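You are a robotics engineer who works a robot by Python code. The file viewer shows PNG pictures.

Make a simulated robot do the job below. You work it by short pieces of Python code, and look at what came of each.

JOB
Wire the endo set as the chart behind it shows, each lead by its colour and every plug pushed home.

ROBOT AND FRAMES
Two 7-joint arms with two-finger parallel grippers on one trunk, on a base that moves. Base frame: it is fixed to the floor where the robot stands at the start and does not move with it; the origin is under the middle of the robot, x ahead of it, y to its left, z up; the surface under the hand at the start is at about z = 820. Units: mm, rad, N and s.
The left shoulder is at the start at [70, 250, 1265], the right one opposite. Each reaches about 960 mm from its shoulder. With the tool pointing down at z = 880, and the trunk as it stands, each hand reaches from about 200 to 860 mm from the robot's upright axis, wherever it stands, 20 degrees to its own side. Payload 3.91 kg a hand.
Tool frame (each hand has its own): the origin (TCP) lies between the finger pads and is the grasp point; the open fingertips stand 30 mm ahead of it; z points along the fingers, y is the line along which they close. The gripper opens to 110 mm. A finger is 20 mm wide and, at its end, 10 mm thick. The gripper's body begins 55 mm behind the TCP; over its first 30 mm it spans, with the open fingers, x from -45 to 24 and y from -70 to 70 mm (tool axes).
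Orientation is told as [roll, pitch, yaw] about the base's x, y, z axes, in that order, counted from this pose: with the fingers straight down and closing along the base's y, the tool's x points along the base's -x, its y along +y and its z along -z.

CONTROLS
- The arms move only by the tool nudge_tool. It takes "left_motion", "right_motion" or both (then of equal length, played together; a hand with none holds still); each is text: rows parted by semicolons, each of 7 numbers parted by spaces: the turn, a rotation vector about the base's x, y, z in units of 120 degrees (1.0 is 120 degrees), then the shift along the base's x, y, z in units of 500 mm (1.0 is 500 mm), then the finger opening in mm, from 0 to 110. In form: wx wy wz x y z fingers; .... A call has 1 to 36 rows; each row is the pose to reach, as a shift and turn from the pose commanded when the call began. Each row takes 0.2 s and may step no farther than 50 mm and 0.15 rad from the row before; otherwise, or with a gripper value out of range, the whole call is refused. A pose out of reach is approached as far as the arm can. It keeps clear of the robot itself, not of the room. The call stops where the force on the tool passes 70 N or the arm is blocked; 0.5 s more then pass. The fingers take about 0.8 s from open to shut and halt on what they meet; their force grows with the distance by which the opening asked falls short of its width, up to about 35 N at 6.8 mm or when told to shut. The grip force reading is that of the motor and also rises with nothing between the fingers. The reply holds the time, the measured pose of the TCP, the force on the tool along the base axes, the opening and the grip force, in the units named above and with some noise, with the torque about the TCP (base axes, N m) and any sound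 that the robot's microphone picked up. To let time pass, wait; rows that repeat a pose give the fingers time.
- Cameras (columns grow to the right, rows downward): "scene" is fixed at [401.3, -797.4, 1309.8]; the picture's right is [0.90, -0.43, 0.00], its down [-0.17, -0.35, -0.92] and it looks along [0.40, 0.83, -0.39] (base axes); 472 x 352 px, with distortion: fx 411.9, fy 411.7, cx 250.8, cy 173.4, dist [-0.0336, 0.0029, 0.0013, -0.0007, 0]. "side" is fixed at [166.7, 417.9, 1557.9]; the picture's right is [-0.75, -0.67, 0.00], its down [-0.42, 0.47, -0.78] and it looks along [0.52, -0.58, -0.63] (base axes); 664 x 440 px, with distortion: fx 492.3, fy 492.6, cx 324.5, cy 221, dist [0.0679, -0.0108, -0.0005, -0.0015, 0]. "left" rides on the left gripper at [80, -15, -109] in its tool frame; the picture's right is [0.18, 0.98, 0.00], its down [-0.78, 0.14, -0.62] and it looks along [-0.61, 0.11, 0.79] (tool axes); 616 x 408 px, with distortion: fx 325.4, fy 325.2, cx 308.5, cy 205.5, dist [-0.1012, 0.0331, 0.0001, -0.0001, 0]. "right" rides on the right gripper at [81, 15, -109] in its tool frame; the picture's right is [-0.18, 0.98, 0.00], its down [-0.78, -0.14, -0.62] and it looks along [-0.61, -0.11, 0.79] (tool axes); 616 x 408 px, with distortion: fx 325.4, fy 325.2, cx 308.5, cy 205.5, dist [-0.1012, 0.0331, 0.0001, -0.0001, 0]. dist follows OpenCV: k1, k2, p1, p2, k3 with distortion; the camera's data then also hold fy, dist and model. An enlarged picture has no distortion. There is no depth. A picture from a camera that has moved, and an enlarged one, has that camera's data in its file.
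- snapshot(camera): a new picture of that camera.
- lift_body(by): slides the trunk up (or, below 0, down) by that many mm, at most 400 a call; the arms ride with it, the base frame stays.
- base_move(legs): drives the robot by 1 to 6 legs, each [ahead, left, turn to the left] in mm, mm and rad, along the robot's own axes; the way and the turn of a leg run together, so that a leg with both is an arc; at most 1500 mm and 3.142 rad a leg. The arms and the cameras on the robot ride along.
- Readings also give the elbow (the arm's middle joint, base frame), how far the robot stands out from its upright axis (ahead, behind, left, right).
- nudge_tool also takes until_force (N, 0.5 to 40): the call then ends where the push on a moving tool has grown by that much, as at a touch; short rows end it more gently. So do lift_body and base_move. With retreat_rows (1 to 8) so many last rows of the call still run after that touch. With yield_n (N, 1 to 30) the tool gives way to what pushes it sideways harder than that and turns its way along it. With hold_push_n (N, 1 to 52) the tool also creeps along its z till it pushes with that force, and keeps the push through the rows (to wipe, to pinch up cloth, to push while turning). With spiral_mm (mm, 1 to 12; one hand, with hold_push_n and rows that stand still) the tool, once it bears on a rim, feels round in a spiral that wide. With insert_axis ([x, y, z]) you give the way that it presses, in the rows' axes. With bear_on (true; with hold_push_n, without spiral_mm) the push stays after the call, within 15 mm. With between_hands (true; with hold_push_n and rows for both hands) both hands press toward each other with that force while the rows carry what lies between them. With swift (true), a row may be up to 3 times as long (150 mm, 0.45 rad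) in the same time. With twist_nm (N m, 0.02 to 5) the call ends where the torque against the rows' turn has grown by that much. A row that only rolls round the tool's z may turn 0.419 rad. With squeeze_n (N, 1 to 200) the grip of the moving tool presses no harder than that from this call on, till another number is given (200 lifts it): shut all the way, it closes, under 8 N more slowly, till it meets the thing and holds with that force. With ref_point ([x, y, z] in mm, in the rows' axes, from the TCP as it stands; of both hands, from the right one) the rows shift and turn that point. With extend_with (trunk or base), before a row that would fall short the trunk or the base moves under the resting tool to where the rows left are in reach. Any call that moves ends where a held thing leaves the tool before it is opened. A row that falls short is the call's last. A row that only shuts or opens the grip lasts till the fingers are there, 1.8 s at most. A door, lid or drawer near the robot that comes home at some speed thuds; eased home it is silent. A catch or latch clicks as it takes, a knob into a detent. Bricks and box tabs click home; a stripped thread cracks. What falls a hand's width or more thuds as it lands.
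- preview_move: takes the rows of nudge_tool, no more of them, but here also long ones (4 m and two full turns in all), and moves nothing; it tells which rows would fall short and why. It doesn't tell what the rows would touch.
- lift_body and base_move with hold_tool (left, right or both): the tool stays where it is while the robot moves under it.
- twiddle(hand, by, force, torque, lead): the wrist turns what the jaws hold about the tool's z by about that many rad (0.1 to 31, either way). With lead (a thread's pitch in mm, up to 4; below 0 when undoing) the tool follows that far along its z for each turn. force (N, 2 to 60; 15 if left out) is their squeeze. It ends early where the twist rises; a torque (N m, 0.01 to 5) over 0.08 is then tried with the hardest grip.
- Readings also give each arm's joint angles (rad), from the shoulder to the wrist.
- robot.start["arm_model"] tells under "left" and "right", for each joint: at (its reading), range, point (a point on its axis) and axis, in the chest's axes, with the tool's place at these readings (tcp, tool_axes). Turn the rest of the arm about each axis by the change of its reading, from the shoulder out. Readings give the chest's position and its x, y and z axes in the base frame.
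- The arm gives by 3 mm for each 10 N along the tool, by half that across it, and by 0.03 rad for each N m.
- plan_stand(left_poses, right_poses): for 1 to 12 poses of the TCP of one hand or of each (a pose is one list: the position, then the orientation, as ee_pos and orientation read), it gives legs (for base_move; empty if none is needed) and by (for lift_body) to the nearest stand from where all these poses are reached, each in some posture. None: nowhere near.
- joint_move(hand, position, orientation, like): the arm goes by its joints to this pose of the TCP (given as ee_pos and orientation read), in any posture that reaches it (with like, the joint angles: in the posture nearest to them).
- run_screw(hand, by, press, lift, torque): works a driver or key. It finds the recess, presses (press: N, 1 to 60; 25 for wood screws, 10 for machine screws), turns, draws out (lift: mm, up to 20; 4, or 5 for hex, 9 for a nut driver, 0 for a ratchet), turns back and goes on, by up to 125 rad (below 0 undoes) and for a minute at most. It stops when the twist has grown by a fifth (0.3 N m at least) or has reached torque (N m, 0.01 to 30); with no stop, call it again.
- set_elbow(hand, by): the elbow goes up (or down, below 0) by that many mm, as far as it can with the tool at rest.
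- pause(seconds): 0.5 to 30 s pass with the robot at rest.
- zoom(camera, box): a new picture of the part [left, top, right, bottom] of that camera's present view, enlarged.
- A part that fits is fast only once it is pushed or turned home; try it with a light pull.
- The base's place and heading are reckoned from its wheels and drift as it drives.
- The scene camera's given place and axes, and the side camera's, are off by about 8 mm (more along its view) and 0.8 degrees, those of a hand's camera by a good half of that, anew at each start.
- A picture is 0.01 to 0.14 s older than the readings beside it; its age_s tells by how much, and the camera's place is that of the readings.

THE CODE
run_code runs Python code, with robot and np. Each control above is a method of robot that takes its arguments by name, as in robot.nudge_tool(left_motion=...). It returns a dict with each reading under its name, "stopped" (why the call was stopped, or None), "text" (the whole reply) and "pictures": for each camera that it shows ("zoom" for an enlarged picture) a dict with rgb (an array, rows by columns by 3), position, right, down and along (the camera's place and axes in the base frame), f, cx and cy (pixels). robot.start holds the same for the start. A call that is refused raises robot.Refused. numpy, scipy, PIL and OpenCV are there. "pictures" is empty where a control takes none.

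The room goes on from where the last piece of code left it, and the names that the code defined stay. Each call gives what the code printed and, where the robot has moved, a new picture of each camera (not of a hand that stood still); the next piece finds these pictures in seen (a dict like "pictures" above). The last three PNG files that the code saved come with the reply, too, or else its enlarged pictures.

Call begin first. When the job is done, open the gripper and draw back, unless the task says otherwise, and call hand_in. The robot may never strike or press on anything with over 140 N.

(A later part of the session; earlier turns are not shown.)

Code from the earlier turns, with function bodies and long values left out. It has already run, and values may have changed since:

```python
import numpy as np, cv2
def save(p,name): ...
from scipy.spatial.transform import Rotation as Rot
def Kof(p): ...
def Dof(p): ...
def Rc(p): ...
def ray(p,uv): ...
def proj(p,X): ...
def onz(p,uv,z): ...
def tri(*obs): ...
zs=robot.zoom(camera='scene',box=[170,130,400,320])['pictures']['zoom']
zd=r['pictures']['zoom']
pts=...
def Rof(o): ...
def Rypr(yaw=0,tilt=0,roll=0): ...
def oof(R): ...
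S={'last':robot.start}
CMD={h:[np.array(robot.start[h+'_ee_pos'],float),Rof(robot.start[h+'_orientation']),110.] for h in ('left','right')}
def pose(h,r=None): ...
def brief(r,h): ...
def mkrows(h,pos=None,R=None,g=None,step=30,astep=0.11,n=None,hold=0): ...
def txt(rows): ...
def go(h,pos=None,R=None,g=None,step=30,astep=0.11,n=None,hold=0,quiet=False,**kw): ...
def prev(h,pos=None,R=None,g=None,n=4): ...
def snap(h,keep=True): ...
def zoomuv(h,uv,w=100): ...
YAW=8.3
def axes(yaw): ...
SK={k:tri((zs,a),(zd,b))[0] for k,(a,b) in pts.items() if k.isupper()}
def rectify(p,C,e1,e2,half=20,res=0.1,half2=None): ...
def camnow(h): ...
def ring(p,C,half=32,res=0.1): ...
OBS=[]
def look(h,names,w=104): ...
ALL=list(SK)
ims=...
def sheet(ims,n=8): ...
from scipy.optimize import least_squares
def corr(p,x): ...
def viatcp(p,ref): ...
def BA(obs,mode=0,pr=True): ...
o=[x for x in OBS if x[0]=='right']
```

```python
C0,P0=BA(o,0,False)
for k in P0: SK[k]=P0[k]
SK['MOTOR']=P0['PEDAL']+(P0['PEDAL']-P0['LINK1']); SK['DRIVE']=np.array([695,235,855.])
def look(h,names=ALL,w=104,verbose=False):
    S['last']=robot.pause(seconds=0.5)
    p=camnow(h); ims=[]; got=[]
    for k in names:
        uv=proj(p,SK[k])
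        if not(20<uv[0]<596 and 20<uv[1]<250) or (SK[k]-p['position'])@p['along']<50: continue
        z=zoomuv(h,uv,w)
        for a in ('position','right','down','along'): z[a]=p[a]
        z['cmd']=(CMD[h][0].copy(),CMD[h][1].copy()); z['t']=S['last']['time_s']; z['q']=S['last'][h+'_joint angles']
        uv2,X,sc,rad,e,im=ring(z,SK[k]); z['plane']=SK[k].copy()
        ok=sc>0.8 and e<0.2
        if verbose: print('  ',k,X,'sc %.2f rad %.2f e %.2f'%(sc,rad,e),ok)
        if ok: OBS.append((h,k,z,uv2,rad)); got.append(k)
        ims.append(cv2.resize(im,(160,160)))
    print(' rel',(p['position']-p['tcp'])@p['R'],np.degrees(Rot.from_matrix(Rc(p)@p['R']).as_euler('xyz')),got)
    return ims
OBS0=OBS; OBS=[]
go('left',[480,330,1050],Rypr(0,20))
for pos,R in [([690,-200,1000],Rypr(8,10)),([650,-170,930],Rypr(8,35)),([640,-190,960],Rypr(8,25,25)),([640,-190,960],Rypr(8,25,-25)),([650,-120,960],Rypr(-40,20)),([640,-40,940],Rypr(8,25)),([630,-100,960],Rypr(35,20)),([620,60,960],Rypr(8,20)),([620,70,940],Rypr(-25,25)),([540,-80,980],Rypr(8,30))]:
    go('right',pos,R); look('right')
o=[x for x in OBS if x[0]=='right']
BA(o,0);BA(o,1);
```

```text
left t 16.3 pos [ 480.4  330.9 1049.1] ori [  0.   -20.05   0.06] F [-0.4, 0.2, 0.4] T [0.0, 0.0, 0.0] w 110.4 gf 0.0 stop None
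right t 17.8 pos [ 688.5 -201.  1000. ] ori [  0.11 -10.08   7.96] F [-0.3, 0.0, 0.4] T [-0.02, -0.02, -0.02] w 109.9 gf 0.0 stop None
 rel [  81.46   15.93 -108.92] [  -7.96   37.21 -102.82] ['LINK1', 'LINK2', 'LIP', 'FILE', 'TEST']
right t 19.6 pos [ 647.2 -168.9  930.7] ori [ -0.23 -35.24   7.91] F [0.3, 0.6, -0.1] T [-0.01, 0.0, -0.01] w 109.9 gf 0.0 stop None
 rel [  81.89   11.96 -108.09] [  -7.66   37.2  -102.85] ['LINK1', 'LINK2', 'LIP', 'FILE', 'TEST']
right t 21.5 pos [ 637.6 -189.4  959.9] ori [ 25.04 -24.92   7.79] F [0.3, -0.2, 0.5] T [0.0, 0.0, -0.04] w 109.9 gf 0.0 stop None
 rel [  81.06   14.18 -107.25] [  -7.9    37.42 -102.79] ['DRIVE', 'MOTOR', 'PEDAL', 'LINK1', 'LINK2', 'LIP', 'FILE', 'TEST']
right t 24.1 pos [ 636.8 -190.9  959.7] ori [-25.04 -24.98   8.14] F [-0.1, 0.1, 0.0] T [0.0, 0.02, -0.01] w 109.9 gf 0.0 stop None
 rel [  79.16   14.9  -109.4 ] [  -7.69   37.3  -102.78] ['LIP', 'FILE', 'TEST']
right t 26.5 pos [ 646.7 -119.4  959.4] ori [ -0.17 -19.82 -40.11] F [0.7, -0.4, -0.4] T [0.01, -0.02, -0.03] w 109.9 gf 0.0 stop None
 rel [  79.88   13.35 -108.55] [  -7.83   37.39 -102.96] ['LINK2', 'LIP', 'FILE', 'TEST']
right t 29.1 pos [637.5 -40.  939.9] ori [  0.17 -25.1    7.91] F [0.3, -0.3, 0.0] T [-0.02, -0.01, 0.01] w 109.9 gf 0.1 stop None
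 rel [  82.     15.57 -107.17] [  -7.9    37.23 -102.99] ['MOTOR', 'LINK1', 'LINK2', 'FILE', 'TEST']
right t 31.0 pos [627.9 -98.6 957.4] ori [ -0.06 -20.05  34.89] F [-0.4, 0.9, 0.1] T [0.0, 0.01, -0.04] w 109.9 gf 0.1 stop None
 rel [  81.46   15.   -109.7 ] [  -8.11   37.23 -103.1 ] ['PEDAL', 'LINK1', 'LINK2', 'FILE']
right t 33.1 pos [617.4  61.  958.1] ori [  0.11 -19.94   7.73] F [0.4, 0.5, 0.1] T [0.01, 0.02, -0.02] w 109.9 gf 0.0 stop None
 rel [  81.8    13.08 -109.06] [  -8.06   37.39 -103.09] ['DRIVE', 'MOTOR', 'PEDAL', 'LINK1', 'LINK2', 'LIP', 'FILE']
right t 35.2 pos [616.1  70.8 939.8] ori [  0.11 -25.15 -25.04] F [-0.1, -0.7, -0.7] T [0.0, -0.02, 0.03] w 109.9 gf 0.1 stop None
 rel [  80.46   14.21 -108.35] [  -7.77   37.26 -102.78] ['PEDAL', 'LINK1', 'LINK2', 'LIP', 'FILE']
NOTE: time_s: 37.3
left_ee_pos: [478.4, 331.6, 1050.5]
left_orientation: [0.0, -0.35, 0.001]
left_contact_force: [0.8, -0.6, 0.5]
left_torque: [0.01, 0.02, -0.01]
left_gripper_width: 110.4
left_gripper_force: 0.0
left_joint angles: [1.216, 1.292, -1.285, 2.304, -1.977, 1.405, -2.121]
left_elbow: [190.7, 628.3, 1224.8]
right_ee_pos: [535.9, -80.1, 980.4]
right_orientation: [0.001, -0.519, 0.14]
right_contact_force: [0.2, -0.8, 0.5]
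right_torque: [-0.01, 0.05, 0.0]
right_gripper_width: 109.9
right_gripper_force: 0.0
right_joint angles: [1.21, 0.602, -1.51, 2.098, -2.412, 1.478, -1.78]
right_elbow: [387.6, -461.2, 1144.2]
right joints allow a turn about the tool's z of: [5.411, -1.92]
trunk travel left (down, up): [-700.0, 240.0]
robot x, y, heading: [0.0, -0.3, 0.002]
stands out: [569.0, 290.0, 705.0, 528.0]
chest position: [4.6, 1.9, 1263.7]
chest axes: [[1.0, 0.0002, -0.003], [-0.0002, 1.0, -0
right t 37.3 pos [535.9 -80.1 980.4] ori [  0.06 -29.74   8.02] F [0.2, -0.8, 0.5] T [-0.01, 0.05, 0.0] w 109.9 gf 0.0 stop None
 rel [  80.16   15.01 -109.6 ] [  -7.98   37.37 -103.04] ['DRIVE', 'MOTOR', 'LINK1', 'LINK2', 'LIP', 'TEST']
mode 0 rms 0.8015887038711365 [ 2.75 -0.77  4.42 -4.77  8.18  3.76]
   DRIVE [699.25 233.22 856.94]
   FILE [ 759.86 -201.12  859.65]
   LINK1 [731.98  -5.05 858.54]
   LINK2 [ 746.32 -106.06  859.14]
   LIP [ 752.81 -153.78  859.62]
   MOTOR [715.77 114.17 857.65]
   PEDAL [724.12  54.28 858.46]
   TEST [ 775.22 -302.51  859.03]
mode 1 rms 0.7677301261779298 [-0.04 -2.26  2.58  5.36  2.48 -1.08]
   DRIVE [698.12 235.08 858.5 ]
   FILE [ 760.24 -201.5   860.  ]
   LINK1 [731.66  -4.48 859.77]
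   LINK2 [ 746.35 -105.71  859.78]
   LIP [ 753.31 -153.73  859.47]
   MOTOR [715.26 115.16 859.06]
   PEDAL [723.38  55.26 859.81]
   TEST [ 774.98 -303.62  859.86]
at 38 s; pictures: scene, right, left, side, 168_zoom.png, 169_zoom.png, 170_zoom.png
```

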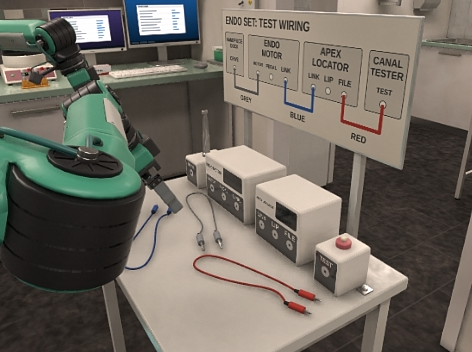

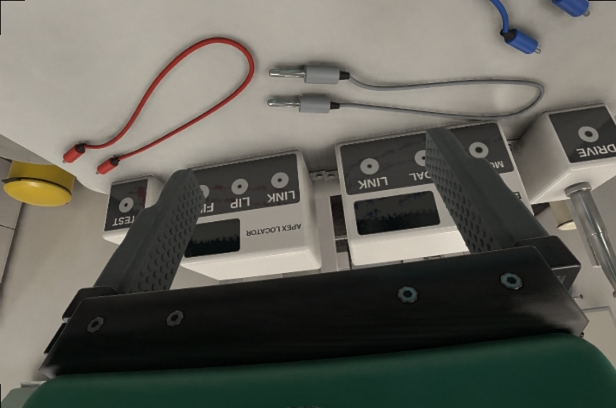

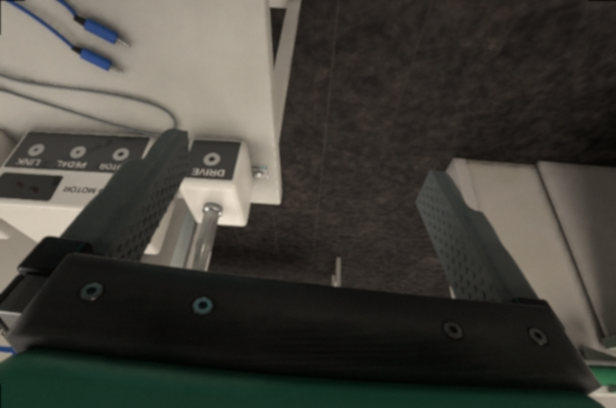

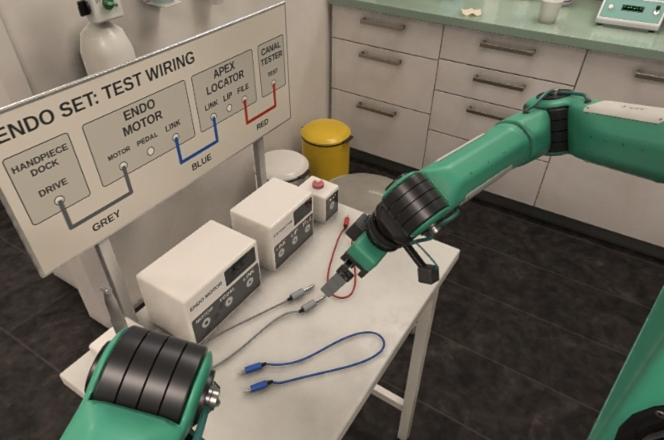

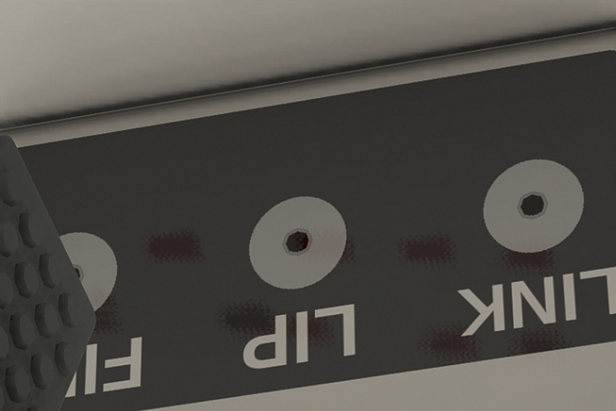

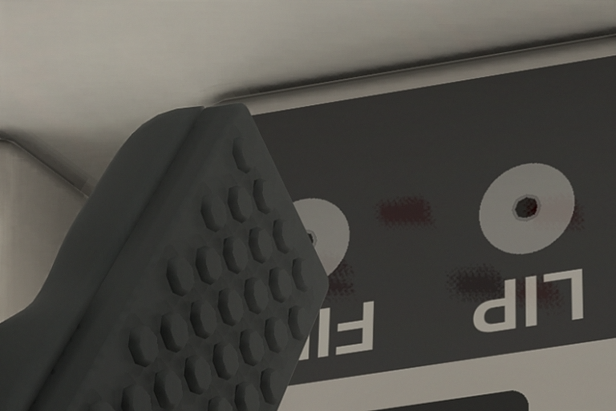

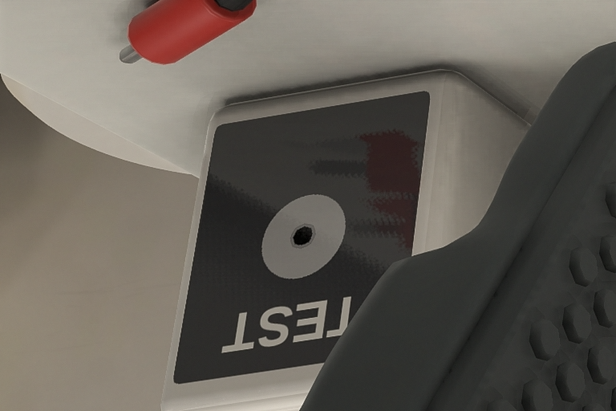

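```python
def nominal(h):
    s=1 if h=='right' else -1
    ps=[o[2] for o in OBS0+OBS if o[0]==h]
    Rr=Rot.from_matrix([Rc(p)@p['R'] for p in ps]).mean().as_matrix()
    t=np.mean([(p['position']-p['tcp'])@p['R'] for p in ps],0)
    return t,Rr
NOM={h:nominal(h) for h in ('left','right')}
print(NOM)
def orth(R): return Rot.from_matrix(R).as_matrix()
def fused(p):
    t,Rr=NOM[p['hand']]
    Ra=orth(Rr.T@Rc(p)).T; pa=p['position']-Ra@t
    R=Rot.from_matrix([Ra,p['R']]).mean().as_matrix()
    return (pa+p['tcp'])/2,R
def setcam(p,tcp,R,he):
    q=dict(p); q['position']=tcp+R@he[0]; q['right'],q['down'],q['along']=he[1]@R.T; return q
def BA2(obs,sp=0.6,sa=0.0015):
    names=sorted({o[1] for o in obs}); hs=sorted({o[0] for o in obs})
    key=lambda z:(z['hand'],tuple(z['position']))
    views={}
    for o in obs: views.setdefault(key(o[2]),o[2])
    vk=list(views); F=[fused(views[k]) for k in vk]
    nh=6*len(hs); nn=3*len(names)
    def he(x,h):
        i=hs.index(h); return NOM[h][0]+x[6*i:6*i+3],NOM[h][1]@Rot.from_rotvec(x[6*i+3:6*i+6]*1e-3).as_matrix()
    def vp(x,j):
        d=x[nh+nn+1+6*j:][:6]; return F[j][0]+d[:3]*sp,Rot.from_rotvec(d[3:]*sa).as_matrix()@F[j][1]
    n_=axes(YAW)[0]
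    pre=[]
    for h,k,z,uv,rad in obs:
        o_,d_=ray(z,uv); dist=((z['plane']-o_)@n_)/(d_@n_)
        pre.append((vk.index(key(z)),names.index(k),dist/rad))
    def f(x):
        res=[];H={h:he(x,h) for h in hs}; VP=[vp(x,j) for j in range(len(vk))]
        for (h,k,z,uv,rad),(j,i,dr) in zip(obs,pre):
            tcp,R=VP[j]; X=x[nh+3*i:][:3]; c=H[h][1]@(R.T@(X-tcp)-H[h][0])
            res+=[(z['f']*c[0]/c[2]+z['cx']-uv[0])/1.0,(z['f']*c[1]/c[2]+z['cy']-uv[1])/1.0,(np.linalg.norm(c)/dr/x[nh+nn]-1)/0.006]
        zz=x[nh:nh+nn].reshape(-1,3)[:,2]
        return np.r_[res,x[nh+nn+1:],x[:nh]/np.tile([3,3,3,6,6,6],len(hs)),(zz-zz.mean())/0.5]
    x0=np.r_[np.zeros(nh),np.concatenate([SK[k] for k in names]),10.5,np.zeros(6*len(vk))]
    s=least_squares(f,x0,loss='soft_l1',f_scale=2); x=s.x
    sd=np.sqrt(np.diag(np.linalg.inv(s.jac.T@s.jac)))
    e=s.fun[:3*len(obs)].reshape(-1,3)
    print('rms',np.sqrt((e**2).mean(0)),'he',x[:nh],'+-',sd[:nh],'rad',x[nh+nn],'prior rms',np.sqrt((x[nh+nn+1:].reshape(-1,6)**2).mean(0)))
    P={k:x[nh+3*i:][:3] for i,k in enumerate(names)}
    for i,k in enumerate(names): print(k,P[k],sd[nh+3*i:][:3])
    for j,k in enumerate(vk):
        z=views[k]; t,R=vp(x,j); print(k[0],t-z['cmd'][0],np.degrees(Rot.from_matrix(R@z['cmd'][1].T).as_rotvec()),'| read',z['tcp']-t)
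    return {h:he(x,h) for h in hs},P
HE,P=BA2(OBS)
```

```text
{'left': (array([  80.72,  -12.81, -108.67]), array([[ 0.18,  0.98, -0.  ],
       [-0.77,  0.14, -0.62],
       [-0.61,  0.11,  0.79]])), 'right': (array([  80.94,   14.42, -108.65]), array([[-0.18,  0.98, -0.  ],
       [-0.78, -0.14, -0.62],
       [-0.61, -0.11,  0.79]]))}
rms [0.16 0.11 0.3 ] he [-0.57  1.77  3.92 -3.14  0.3  -2.75] +- [0.8  0.72 0.97 1.34 1.64 1.92] rad 10.11674997602344 prior rms [0.46 0.55 0.68 0.41 0.27 0.32]
DRIVE [697.95 233.89 859.24] [0.96 1.06 1.08]
FILE [ 760.05 -200.91  859.44] [0.66 0.65 1.  ]
LINK1 [731.87  -4.3  859.4 ] [0.61 0.65 0.99]
LINK2 [ 746.37 -105.44  859.43] [0.59 0.62 0.99]
LIP [ 753.22 -153.26  859.44] [0.62 0.62 1.  ]
MOTOR [714.94 114.73 859.3 ] [0.76 0.78 1.03]
PEDAL [723.43  55.26 859.34] [0.67 0.69 1.01]
TEST [ 774.59 -302.21  859.41] [0.8  0.76 1.03]
right [-1.91 -0.97  0.14] [ 0.01 -0.02 -0.03] | read [ 0.41 -0.03 -0.04]
right [-2.31  0.81  0.33] [-0.02 -0.2  -0.14] | read [-0.39  0.29  0.47]
right [-2.56  0.64 -1.28] [-0.02  0.05 -0.14] | read [ 0.16 -0.14  1.18]
right [-2.29  0.13  0.24] [0.01 0.06 0.19] | read [-1.01 -0.53 -0.04]
right [-3.35 -0.58 -0.6 ] [0.03 0.23 0.02] | read [ 0.05  0.68 -0.1 ]
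right [-3.06  0.73 -0.74] [ 0.1  -0.04  0.03] | read [ 0.56 -0.23  0.74]
right [-2.46  1.3  -2.25] [-0.04 -0.04 -0.18] | read [ 0.66  0.2  -0.05]
right [-3.06 -0.02 -1.04] [0.21 0.13 0.03] | read [ 0.16  0.92 -0.86]
right [-3.61  0.69 -0.77] [ 0.07 -0.14  0.1 ] | read [-0.29  0.11  0.37]
right [ 2.06  0.34 -0.9 ] [-0.01  0.14 -0.12] | read [-0.06 -0.54 -1.2 ]
at 38 s; pictures: none, as the robot has not moved
```

```python
for k in P: SK[k]=P[k]
def toolcam(p,he=None):
    he=he or HE[p['hand']]; q=dict(p); q['position']=he[0]; q['right'],q['down'],q['along']=he[1]; return q
def draw(p,lines,im=None,col=(0,255,0)):
    im=p['rgb'].copy() if im is None else im
    for L in lines:
        uv=np.atleast_2d(proj(p,np.array(L,float)))
        if len(uv)==1: cv2.drawMarker(im,tuple(int(round(a)) for a in uv[0]),col,cv2.MARKER_CROSS,12,1)
        else: cv2.polylines(im,[np.round(uv*16).astype('i4')],False,col,1,cv2.LINE_AA,4)
    return im
def fingers(w): return [[[10,s*w/2,-10],[10,s*w/2,30],[-10,s*w/2,30],[-10,s*w/2,-10]] for s in(-1,1)]+[[[10,s*w/2,30],[10,s*(w/2+10),30],[10,s*(w/2+10),10]] for s in(-1,1)]
a=zoomuv('right',(180,195),110); b=zoomuv('right',(445,155),110)
save(np.hstack([draw(toolcam(z),fingers(110)) for z in (a,b)]),'a.png')
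go('right',g=14,hold=4)
c=zoomuv('right',(310,170),150); save(draw(toolcam(c),fingers(S['last']['right_gripper_width'])),'b.png')
d=P['DRIVE']-P['TEST']; print(np.degrees(np.arctan2(-d[0],d[1])))
for a_,b_ in (('MOTOR','LINK1'),('LINK2','FILE')):
    d=P[a_]-P[b_]; print(np.degrees(np.arctan2(-d[0],d[1])),np.linalg.norm(d))
```

```text
right t 39.5 pos [537.7 -79.9 978.4] ori [  0.29 -29.91   7.62] F [0.0, 0.6, -1.1] T [0.0, 0.0, 0.01] w 13.7 gf 0.1 stop None
8.135828670994341
8.095737196504272 120.22050757062573
8.15337338447001 96.44614469755463
at 40 s; pictures: scene, right, side, a.png, b.png
```

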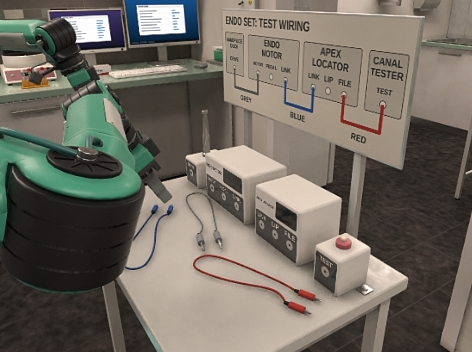

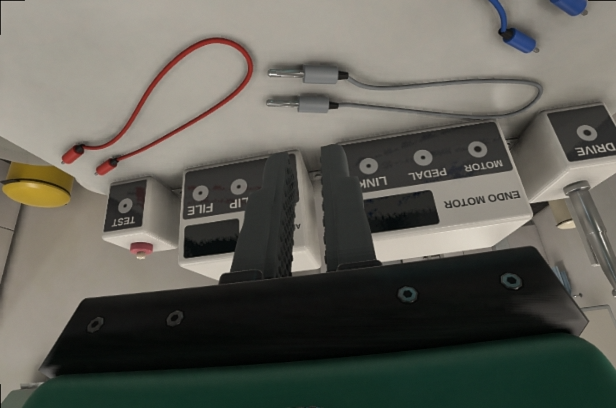

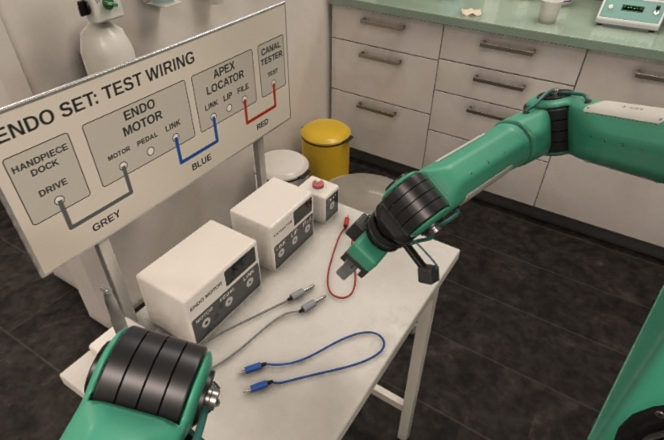

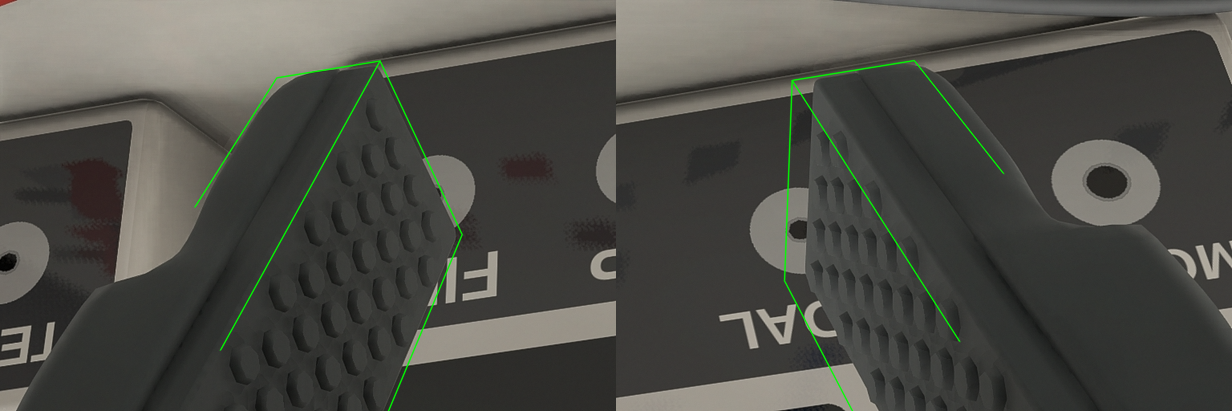

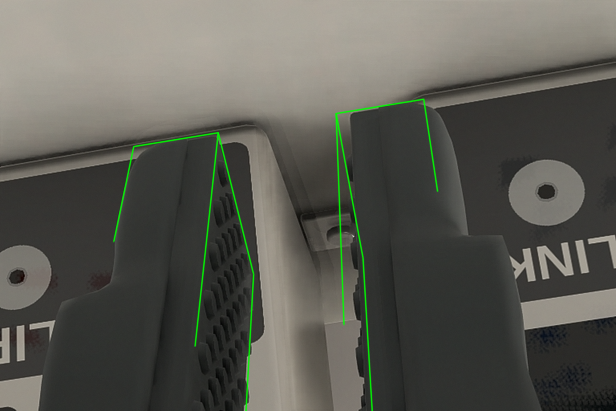

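```python
YAW=8.13
FING={'right':[(c,[10,-7.7,30],(218,133)),(c,[10,7.7,30],(350,112)),(a,[10,-55.8,30],(376,63)),(b,[10,55.8,30],(200,83))]}
import inspect
def BA2(obs,sp=0.6,sa=0.0015,show=False):
    names=sorted({o[1] for o in obs}); hs=sorted({o[0] for o in obs})
    key=lambda z:(z['hand'],tuple(z['position']))
    views={}
    for o in obs: views.setdefault(key(o[2]),o[2])
    vk=list(views); F=[fused(views[k]) for k in vk]
    nh=6*len(hs); nn=3*len(names)
    def he(x,h):
        i=hs.index(h); return NOM[h][0]+x[6*i:6*i+3],NOM[h][1]@Rot.from_rotvec(x[6*i+3:6*i+6]*1e-3).as_matrix()
    def vp(x,j):
        d=x[nh+nn+1+6*j:][:6]; return F[j][0]+d[:3]*sp,Rot.from_rotvec(d[3:]*sa).as_matrix()@F[j][1]
    n_=axes(YAW)[0]; pre=[]
    for h,k,z,uv,rad in obs:
        o_,d_=ray(z,uv); dist=((z['plane']-o_)@n_)/(d_@n_)
        pre.append((vk.index(key(z)),names.index(k),dist/rad))
    def f(x):
        res=[];H={h:he(x,h) for h in hs}; VP=[vp(x,j) for j in range(len(vk))]
        for (h,k,z,uv,rad),(j,i,dr) in zip(obs,pre):
            tcp,R=VP[j]; X=x[nh+3*i:][:3]; c=H[h][1]@(R.T@(X-tcp)-H[h][0])
            res+=[(z['f']*c[0]/c[2]+z['cx']-uv[0])/0.5,(z['f']*c[1]/c[2]+z['cy']-uv[1])/0.5,(np.linalg.norm(c)/dr/x[nh+nn]-1)/0.006]
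        for h in hs:
            for z,X,uv in FING.get(h,[]):
                c=H[h][1]@(np.array(X)-H[h][0]); res+=[(z['f']*c[0]/c[2]+z['cx']-uv[0])/4,(z['f']*c[1]/c[2]+z['cy']-uv[1])/4]
        zz=x[nh:nh+nn].reshape(-1,3)[:,2]
        return np.r_[res,x[nh+nn+1:],x[:nh]/np.tile([3,3,3,6,6,6],len(hs)),(zz-zz.mean())/0.3]
    x0=np.r_[np.zeros(nh),np.concatenate([SK[k] for k in names]),10.1,np.zeros(6*len(vk))]
    s=least_squares(f,x0,loss='soft_l1',f_scale=2); x=s.x
    sd=np.sqrt(np.diag(np.linalg.inv(s.jac.T@s.jac)))
    e=s.fun[:3*len(obs)].reshape(-1,3)
    print('rms',np.sqrt((e**2).mean(0)),'he',x[:nh],'+-',sd[:nh],'rad',x[nh+nn],'fing',4*s.fun[3*len(obs):][:2*sum(len(FING.get(h,[])) for h in hs)])
    P={k:x[nh+3*i:][:3] for i,k in enumerate(names)}
    for i,k in enumerate(names): print(k,P[k],sd[nh+3*i:][:3])
    return {h:he(x,h) for h in hs},P
HE,P=BA2(OBS); SK.update(P)
def wcam(p): return setcam(p,*fused(p),HE[p['hand']])
def ortho(p,z=826,res=0.7,C=(640,-20),hx=230,hy=380):
    im=rectify(p,np.array([C[0],C[1],z]),np.array([0,-1.,0]),np.array([-1.,0,0]),hy,res,hx)
    for x in range(400,900,50):
        v=int((C[0]+hx-x)/res)
        if 0<=v<im.shape[0]: cv2.line(im,(0,v),(12,v),(0,255,0),1); cv2.putText(im,str(x),(14,v+4),0,0.4,(0,255,0),1)
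    for y in range(-400,450,50):
        u=int((C[1]+hy-y)/res)
        if 0<=u<im.shape[1]: cv2.line(im,(u,0),(u,12),(0,255,0),1); cv2.putText(im,str(y),(u-12,24),0,0.4,(0,255,0),1)
    return im
go('right',[560,-40,1090],Rypr(-8,-5),g=110,hold=2)
p=wcam(snap('right')); save(ortho(p),'a.png')
```

```text
rms [0.18 0.17 0.31] he [-0.61  0.9   4.55 -2.63  0.24 -2.3 ] +- [0.35 0.33 0.49 1.12 1.44 1.77] rad 10.106384896338753 fing [-1.26  1.81 -0.12  1.14  0.9   0.87 -3.15 -3.13]
DRIVE [697.9  232.96 858.91] [0.83 0.78 0.53]
FILE [ 760.11 -201.39  859.02] [0.56 0.4  0.48]
LINK1 [731.92  -4.99 859.01] [0.5  0.36 0.47]
LINK2 [ 746.42 -106.04  859.03] [0.49 0.34 0.47]
LIP [ 753.28 -153.81  859.03] [0.51 0.36 0.47]
MOTOR [714.94 113.92 858.94] [0.64 0.49 0.49]
PEDAL [723.43  54.49 858.98] [0.56 0.4  0.48]
TEST [ 774.67 -302.53  858.99] [0.71 0.57 0.51]
right t 41.6 pos [ 562.8  -38.4 1088.5] ori [-0.06  5.04 -8.02] F [0.0, 0.1, 0.2] T [0.03, -0.02, 0.02] w 110.2 gf 0.1 stop None
at 42 s; pictures: scene, right, side, a.png
```

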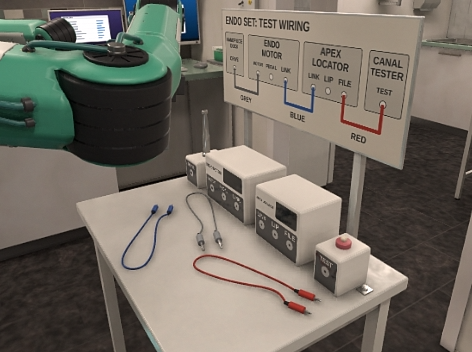

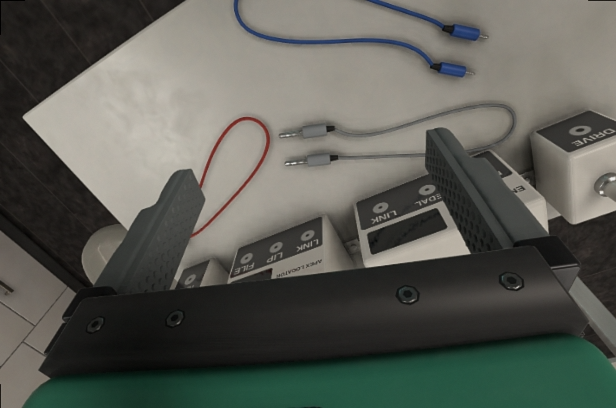

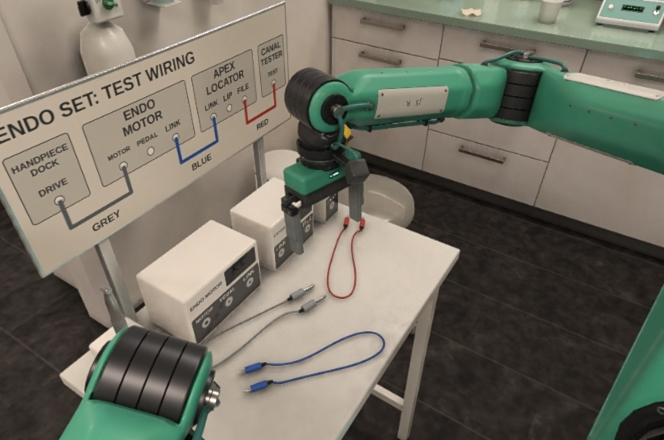

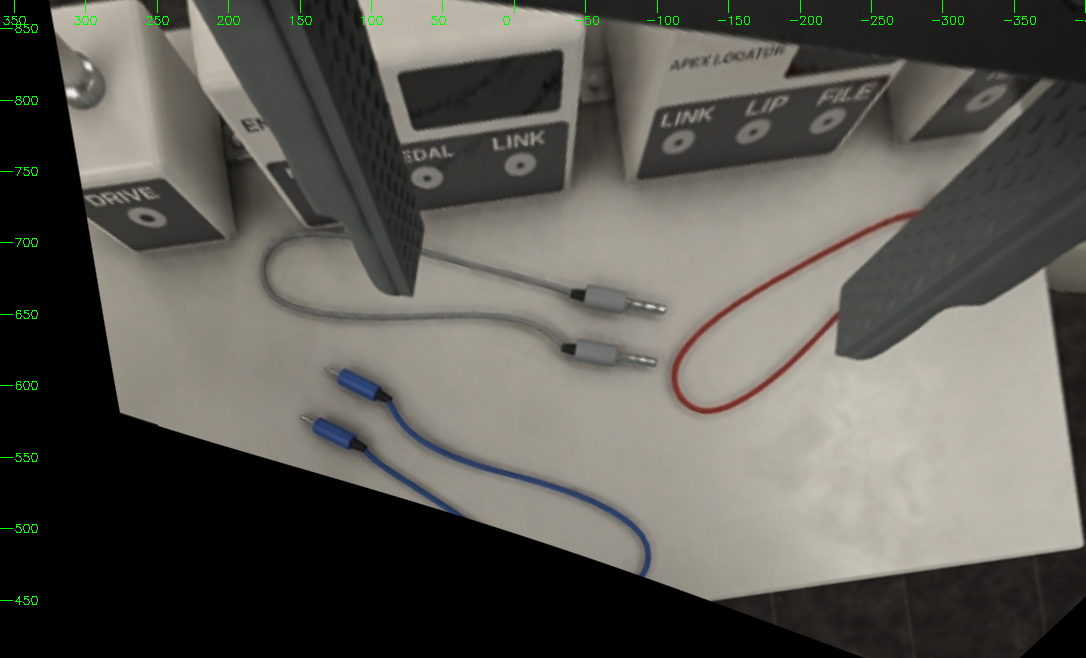

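```python
def zat(h,X,w=104):
    p=camnow(h); uv=proj(wcam(p),X); z=zoomuv(h,uv,w)
    for k in ('position','right','down','along'): z[k]=p[k]
    return z
RV=[]
for pos,R in [([740,-270,990],Rypr(-20,0)),([700,-330,940],Rypr(20,10))]:
    go('right',pos,R); S['last']=robot.pause(seconds=0.5)
    RV.append(wcam(zat('right',[722,-322,826],150)))
save(np.hstack([z['rgb'] for z in RV]),'a.png')
```

```text
right t 44.4 pos [ 740.8 -270.7  990.9] ori [ -0.17  -0.06 -20.  ] F [-0.1, 1.0, 0.0] T [0.02, -0.01, -0.03] w 110.2 gf 0.0 stop None
right t 46.8 pos [ 702.1 -329.6  938.4] ori [ -0.06 -10.03  20.23] F [0.0, -0.1, -0.2] T [-0.01, -0.02, 0.02] w 110.2 gf 0.0 stop None
at 47 s; pictures: scene, right, side, a.png
```

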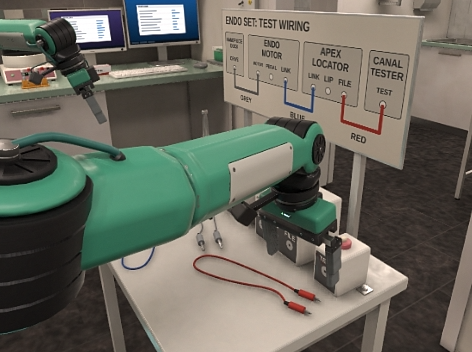

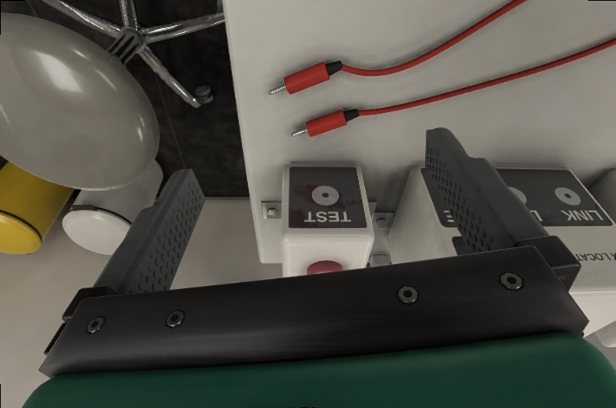

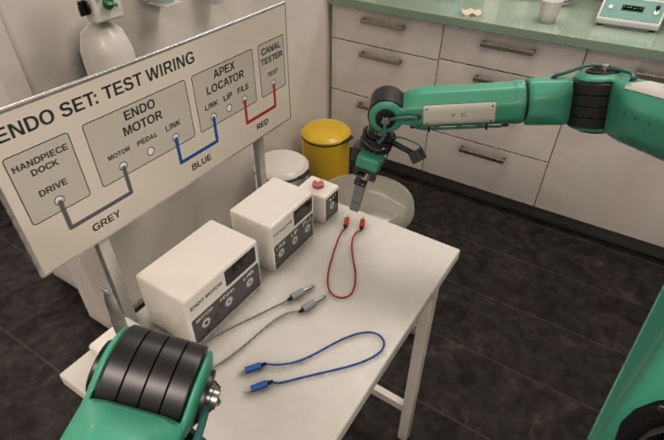

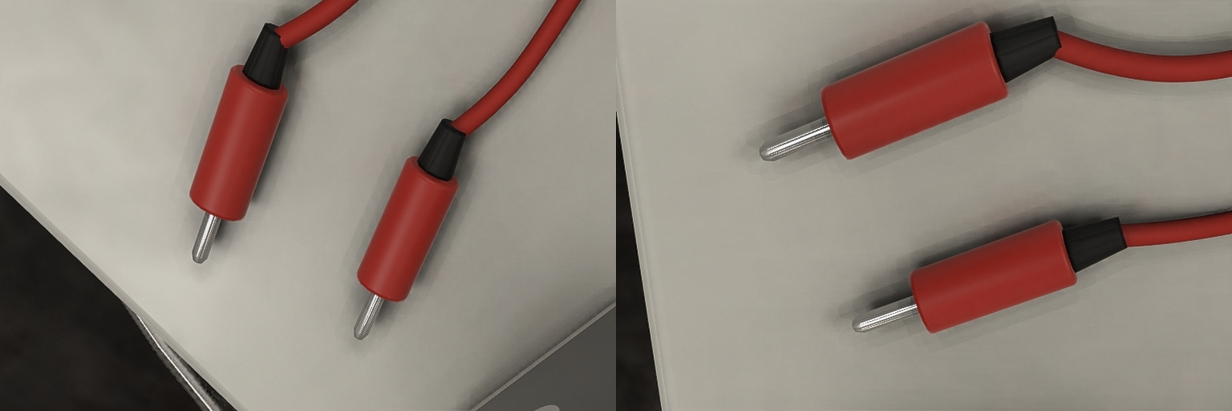

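```python
def cmask(im,col):
    f=cv2.GaussianBlur(im.astype('f4'),(0,0),0.8); R,G,B=f[...,0],f[...,1],f[...,2]
    if col=='red': return (R-G>40)&(R>1.45*G)
    if col=='blue': return (B-R>22)&(B>1.3*R)
    if col=='grey': return (B-R>-2)&(G>45)&(G<150)
def blob(p,col,seed,op=25):
    m=cmask(p['rgb'],col).astype('u1'); m=cv2.morphologyEx(m,cv2.MORPH_CLOSE,np.ones((3,3),'u1'))
    mo=cv2.morphologyEx(m,cv2.MORPH_OPEN,cv2.getStructuringElement(cv2.MORPH_ELLIPSE,(op,op)))
    n,lab,st,cen=cv2.connectedComponentsWithStats(mo)
    i=1+np.argmin(np.linalg.norm(cen[1:]-seed,axis=1))
    mm=m&cv2.dilate((lab==i).astype('u1'),np.ones((op//2,op//2),'u1'))
    cs=max(cv2.findContours(mm,cv2.RETR_EXTERNAL,cv2.CHAIN_APPROX_NONE)[0],key=len)
    hull=cv2.convexHull(cs); pts=cs[:,0,:].astype(float)
    d=np.array([cv2.pointPolygonTest(hull,(float(a),float(b)),True) for a,b in pts])
    return pts[d<1.5][::2]
def dirv(yaw,pitch): return np.array([np.cos(yaw)*np.cos(pitch),np.sin(yaw)*np.cos(pitch),np.sin(pitch)])
def cylpts(C,a,prof,n=48):
    e1=np.cross(a,[0.1,0.9,0.3]); e1/=np.linalg.norm(e1); e2=np.cross(a,e1); t=np.linspace(0,2*np.pi,n,endpoint=False)
    circ=np.outer(np.cos(t),e1)+np.outer(np.sin(t),e2)
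    return np.vstack([C+a*s+r*circ for s,r in prof])
def pin_proj(p,X):
    c=(X-p['position'])@Rc(p).T; return np.c_[p['f']*c[:,0]/c[:,2]+p['cx'],p['f']*c[:,1]/c[:,2]+p['cy']]
ANG=np.linspace(0,2*np.pi,360,endpoint=False); NRM=np.c_[np.cos(ANG),np.sin(ANG)]
from scipy.spatial import ConvexHull
def hulldist(uv,pts):
    eq=ConvexHull(uv).equations; return (pts@eq[:,:2].T+eq[:,2]).max(1)
def bodyprof(r,L,b=0.8): return [(-L/2,r-b),(-L/2+b,r),(L/2-b,r),(L/2,r-b)]
def outline(p,C,a,prof,im,col=(0,255,0)):
    uv=pin_proj(p,cylpts(C,a,prof)); hv=uv[ConvexHull(uv).vertices]
    cv2.polylines(im,[np.round(hv*16).astype('i4')],True,col,1,cv2.LINE_AA,4); return im
def fitfree(views,col,C0,yaw0,r0=7,L0=30,op=25):
    B=[blob(p,col,proj(p,C0),op) for p in views]
    def f(x): return np.concatenate([hulldist(pin_proj(p,cylpts(x[:3],dirv(x[3],x[4]),bodyprof(x[5],x[6]))),b)+0.5 for p,b in zip(views,B)])
    s=least_squares(f,np.r_[C0,np.radians(yaw0),0,r0,L0],loss='soft_l1',x_scale=[1,1,1,.03,.03,.5,1]); x=s.x
    print('C',x[:3],'yaw,pitch',np.degrees(x[3:5]),'r,L',x[5:],'rms',np.sqrt(np.mean(s.fun**2))); return x
cA=tri((RV[0],(238,145)),(RV[1],(300,90)))[0]; cB=tri((RV[0],(407,230)),(RV[1],(378,277)))[0]
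xA=fitfree(RV,'red',cA,-50); xB=fitfree(RV,'red',cB,-50)
for x,t in ((xA,tri((RV[0],(199,262)),(RV[1],(144,155)))),(xB,tri((RV[0],(358,339)),(RV[1],(236,327))))):
    print(t,(t[0]-x[:3])@dirv(x[3],x[4]))
ims=[]
for p in RV:
    im=p['rgb'].copy()
    for x in (xA,xB): outline(p,x[:3],dirv(x[3],x[4]),bodyprof(x[5],x[6]),im)
    ims.append(im)
save(np.hstack(ims),'a.png')
```

```text
C [ 702.21 -327.64  824.37] yaw,pitch [-58.27   0.85] r,L [ 5.9  28.46] rms 1.4654025631127785
C [ 734.42 -307.83  824.35] yaw,pitch [-58.8    0.77] r,L [ 5.86 28.42] rms 1.3796267746320694
(array([ 717.53, -351.43,  824.  ]), array([0.44, 0.44])) 28.278231914680322
(array([ 749.32, -331.76,  824.4 ]), array([0.55, 0.55])) 28.186438032012187
at 47 s; pictures: a.png
```

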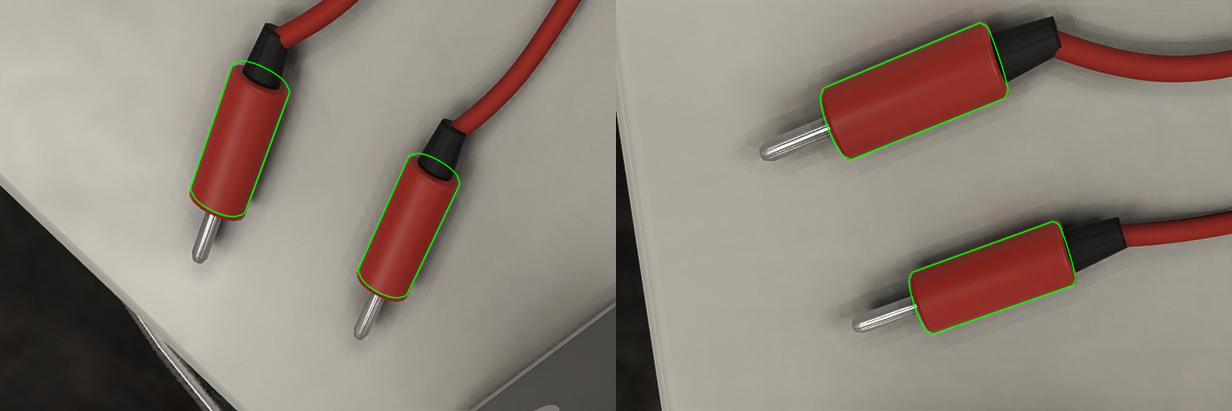

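```python
N_,L_,U_=axes(YAW)
go('right',[560,-200,960],Rypr(8,40)); S['last']=robot.pause(seconds=0.5)
p=wcam(snap('right'))
def front(p,C,hw=200,hh=90,res=0.4):
    im=rectify(p,C,-L_,-U_,hw,res,hh)
    for z in range(780,1100,20):
        v=int((C[2]+hh-z)/res)
        if 0<=v<im.shape[0]: cv2.line(im,(0,v),(im.shape[1],v),(0,160,0),1); cv2.putText(im,str(z),(4,v-2),0,0.4,(0,255,0),1)
    for s in range(-400,400,20):
        u=int((hw-s)/res)
        if 0<=u<im.shape[1]: cv2.line(im,(u,0),(u,12),(0,255,0),1); cv2.putText(im,str(s),(u-12,24),0,0.35,(0,255,0),1)
    return im
save(front(p,SK['FILE']+[0,0,20]),'a.png')
for pos,R in [([600,200,950],Rypr(8,25)),([620,100,940],Rypr(-25,25)),([610,120,960],Rypr(35,20)),([660,120,1000],Rypr(8,5)),([610,140,960],Rypr(8,25,25)),([620,150,960],Rypr(8,25,-25)),([560,160,970],Rypr(0,40))]:
    go('left',pos,R); look('left')
save(np.hstack([zoomuv('left',(160,150),110)['rgb'],zoomuv('left',(445,195),110)['rgb']]),'b.png')
```

```text
right t 49.1 pos [ 562.5 -200.9  959.4] ori [  0.   -39.88   7.79] F [-0.3, -0.5, -0.1] T [-0.01, 0.01, -0.01] w 110.2 gf 0.1 stop None
left t 52.1 pos [599.7 201.2 950.2] ori [  0.   -24.98   8.02] F [-0.4, 0.4, -0.5] T [-0.02, 0.0, -0.01] w 110.4 gf 0.1 stop None
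 rel [  80.22  -13.9  -108.42] [  7.92  37.19 -77.17] ['DRIVE', 'PEDAL', 'LINK1']
left t 54.3 pos [618.6 100.6 940.5] ori [  0.29 -25.04 -24.98] F [-0.1, 0.0, 0.5] T [-0.02, -0.02, -0.01] w 110.4 gf 0.1 stop None
 rel [  80.65  -12.68 -110.23] [  7.74  37.29 -77.25] ['DRIVE', 'MOTOR', 'PEDAL', 'LINK1', 'TEST']
left t 57.2 pos [608.8 119.9 959.6] ori [ -0.06 -20.23  35.18] F [0.1, -0.8, -0.6] T [-0.03, 0.01, -0.03] w 110.4 gf 0.1 stop None
 rel [  79.48  -14.75 -109.38] [  8.08  37.23 -76.99] ['DRIVE', 'MOTOR', 'PEDAL', 'LINK1']
left t 59.2 pos [ 657.9  120.5 1002.1] ori [-0.06 -5.33  8.02] F [-0.5, -0.5, -0.3] T [0.02, 0.04, 0.0] w 110.4 gf 0.0 stop None
 rel [  80.77  -12.82 -109.18] [  7.96  37.08 -77.18] ['DRIVE', 'MOTOR', 'PEDAL', 'LINK1']
left t 61.4 pos [610.6 141.3 960.6] ori [ 24.92 -25.15   8.25] F [0.3, 0.2, 0.0] T [0.04, -0.01, -0.01] w 110.4 gf 0.1 stop None
 rel [  82.    -13.59 -110.09] [  7.93  37.25 -77.07] ['DRIVE', 'PEDAL']
left t 63.9 pos [619.4 150.4 959.3] ori [-24.75 -24.87   7.96] F [-0.1, 0.3, 0.4] T [0.03, 0.02, -0.03] w 110.4 gf 0.1 stop None
 rel [  79.81  -14.88 -111.11] [  8.04  37.28 -76.97] ['MOTOR', 'PEDAL', 'LINK1', 'LINK2', 'LIP', 'FILE']
left t 66.0 pos [559.9 160.2 971.2] ori [  0.06 -40.22   0.17] F [0.0, 0.2, 0.5] T [-0.02, -0.01, -0.04] w 110.4 gf 0.0 stop None
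 rel [  82.13  -14.19 -108.63] [  8.06  37.29 -76.9 ] ['DRIVE', 'MOTOR', 'PEDAL', 'LINK1', 'LINK2']
at 67 s; pictures: scene, right, left, side, a.png, b.png
```

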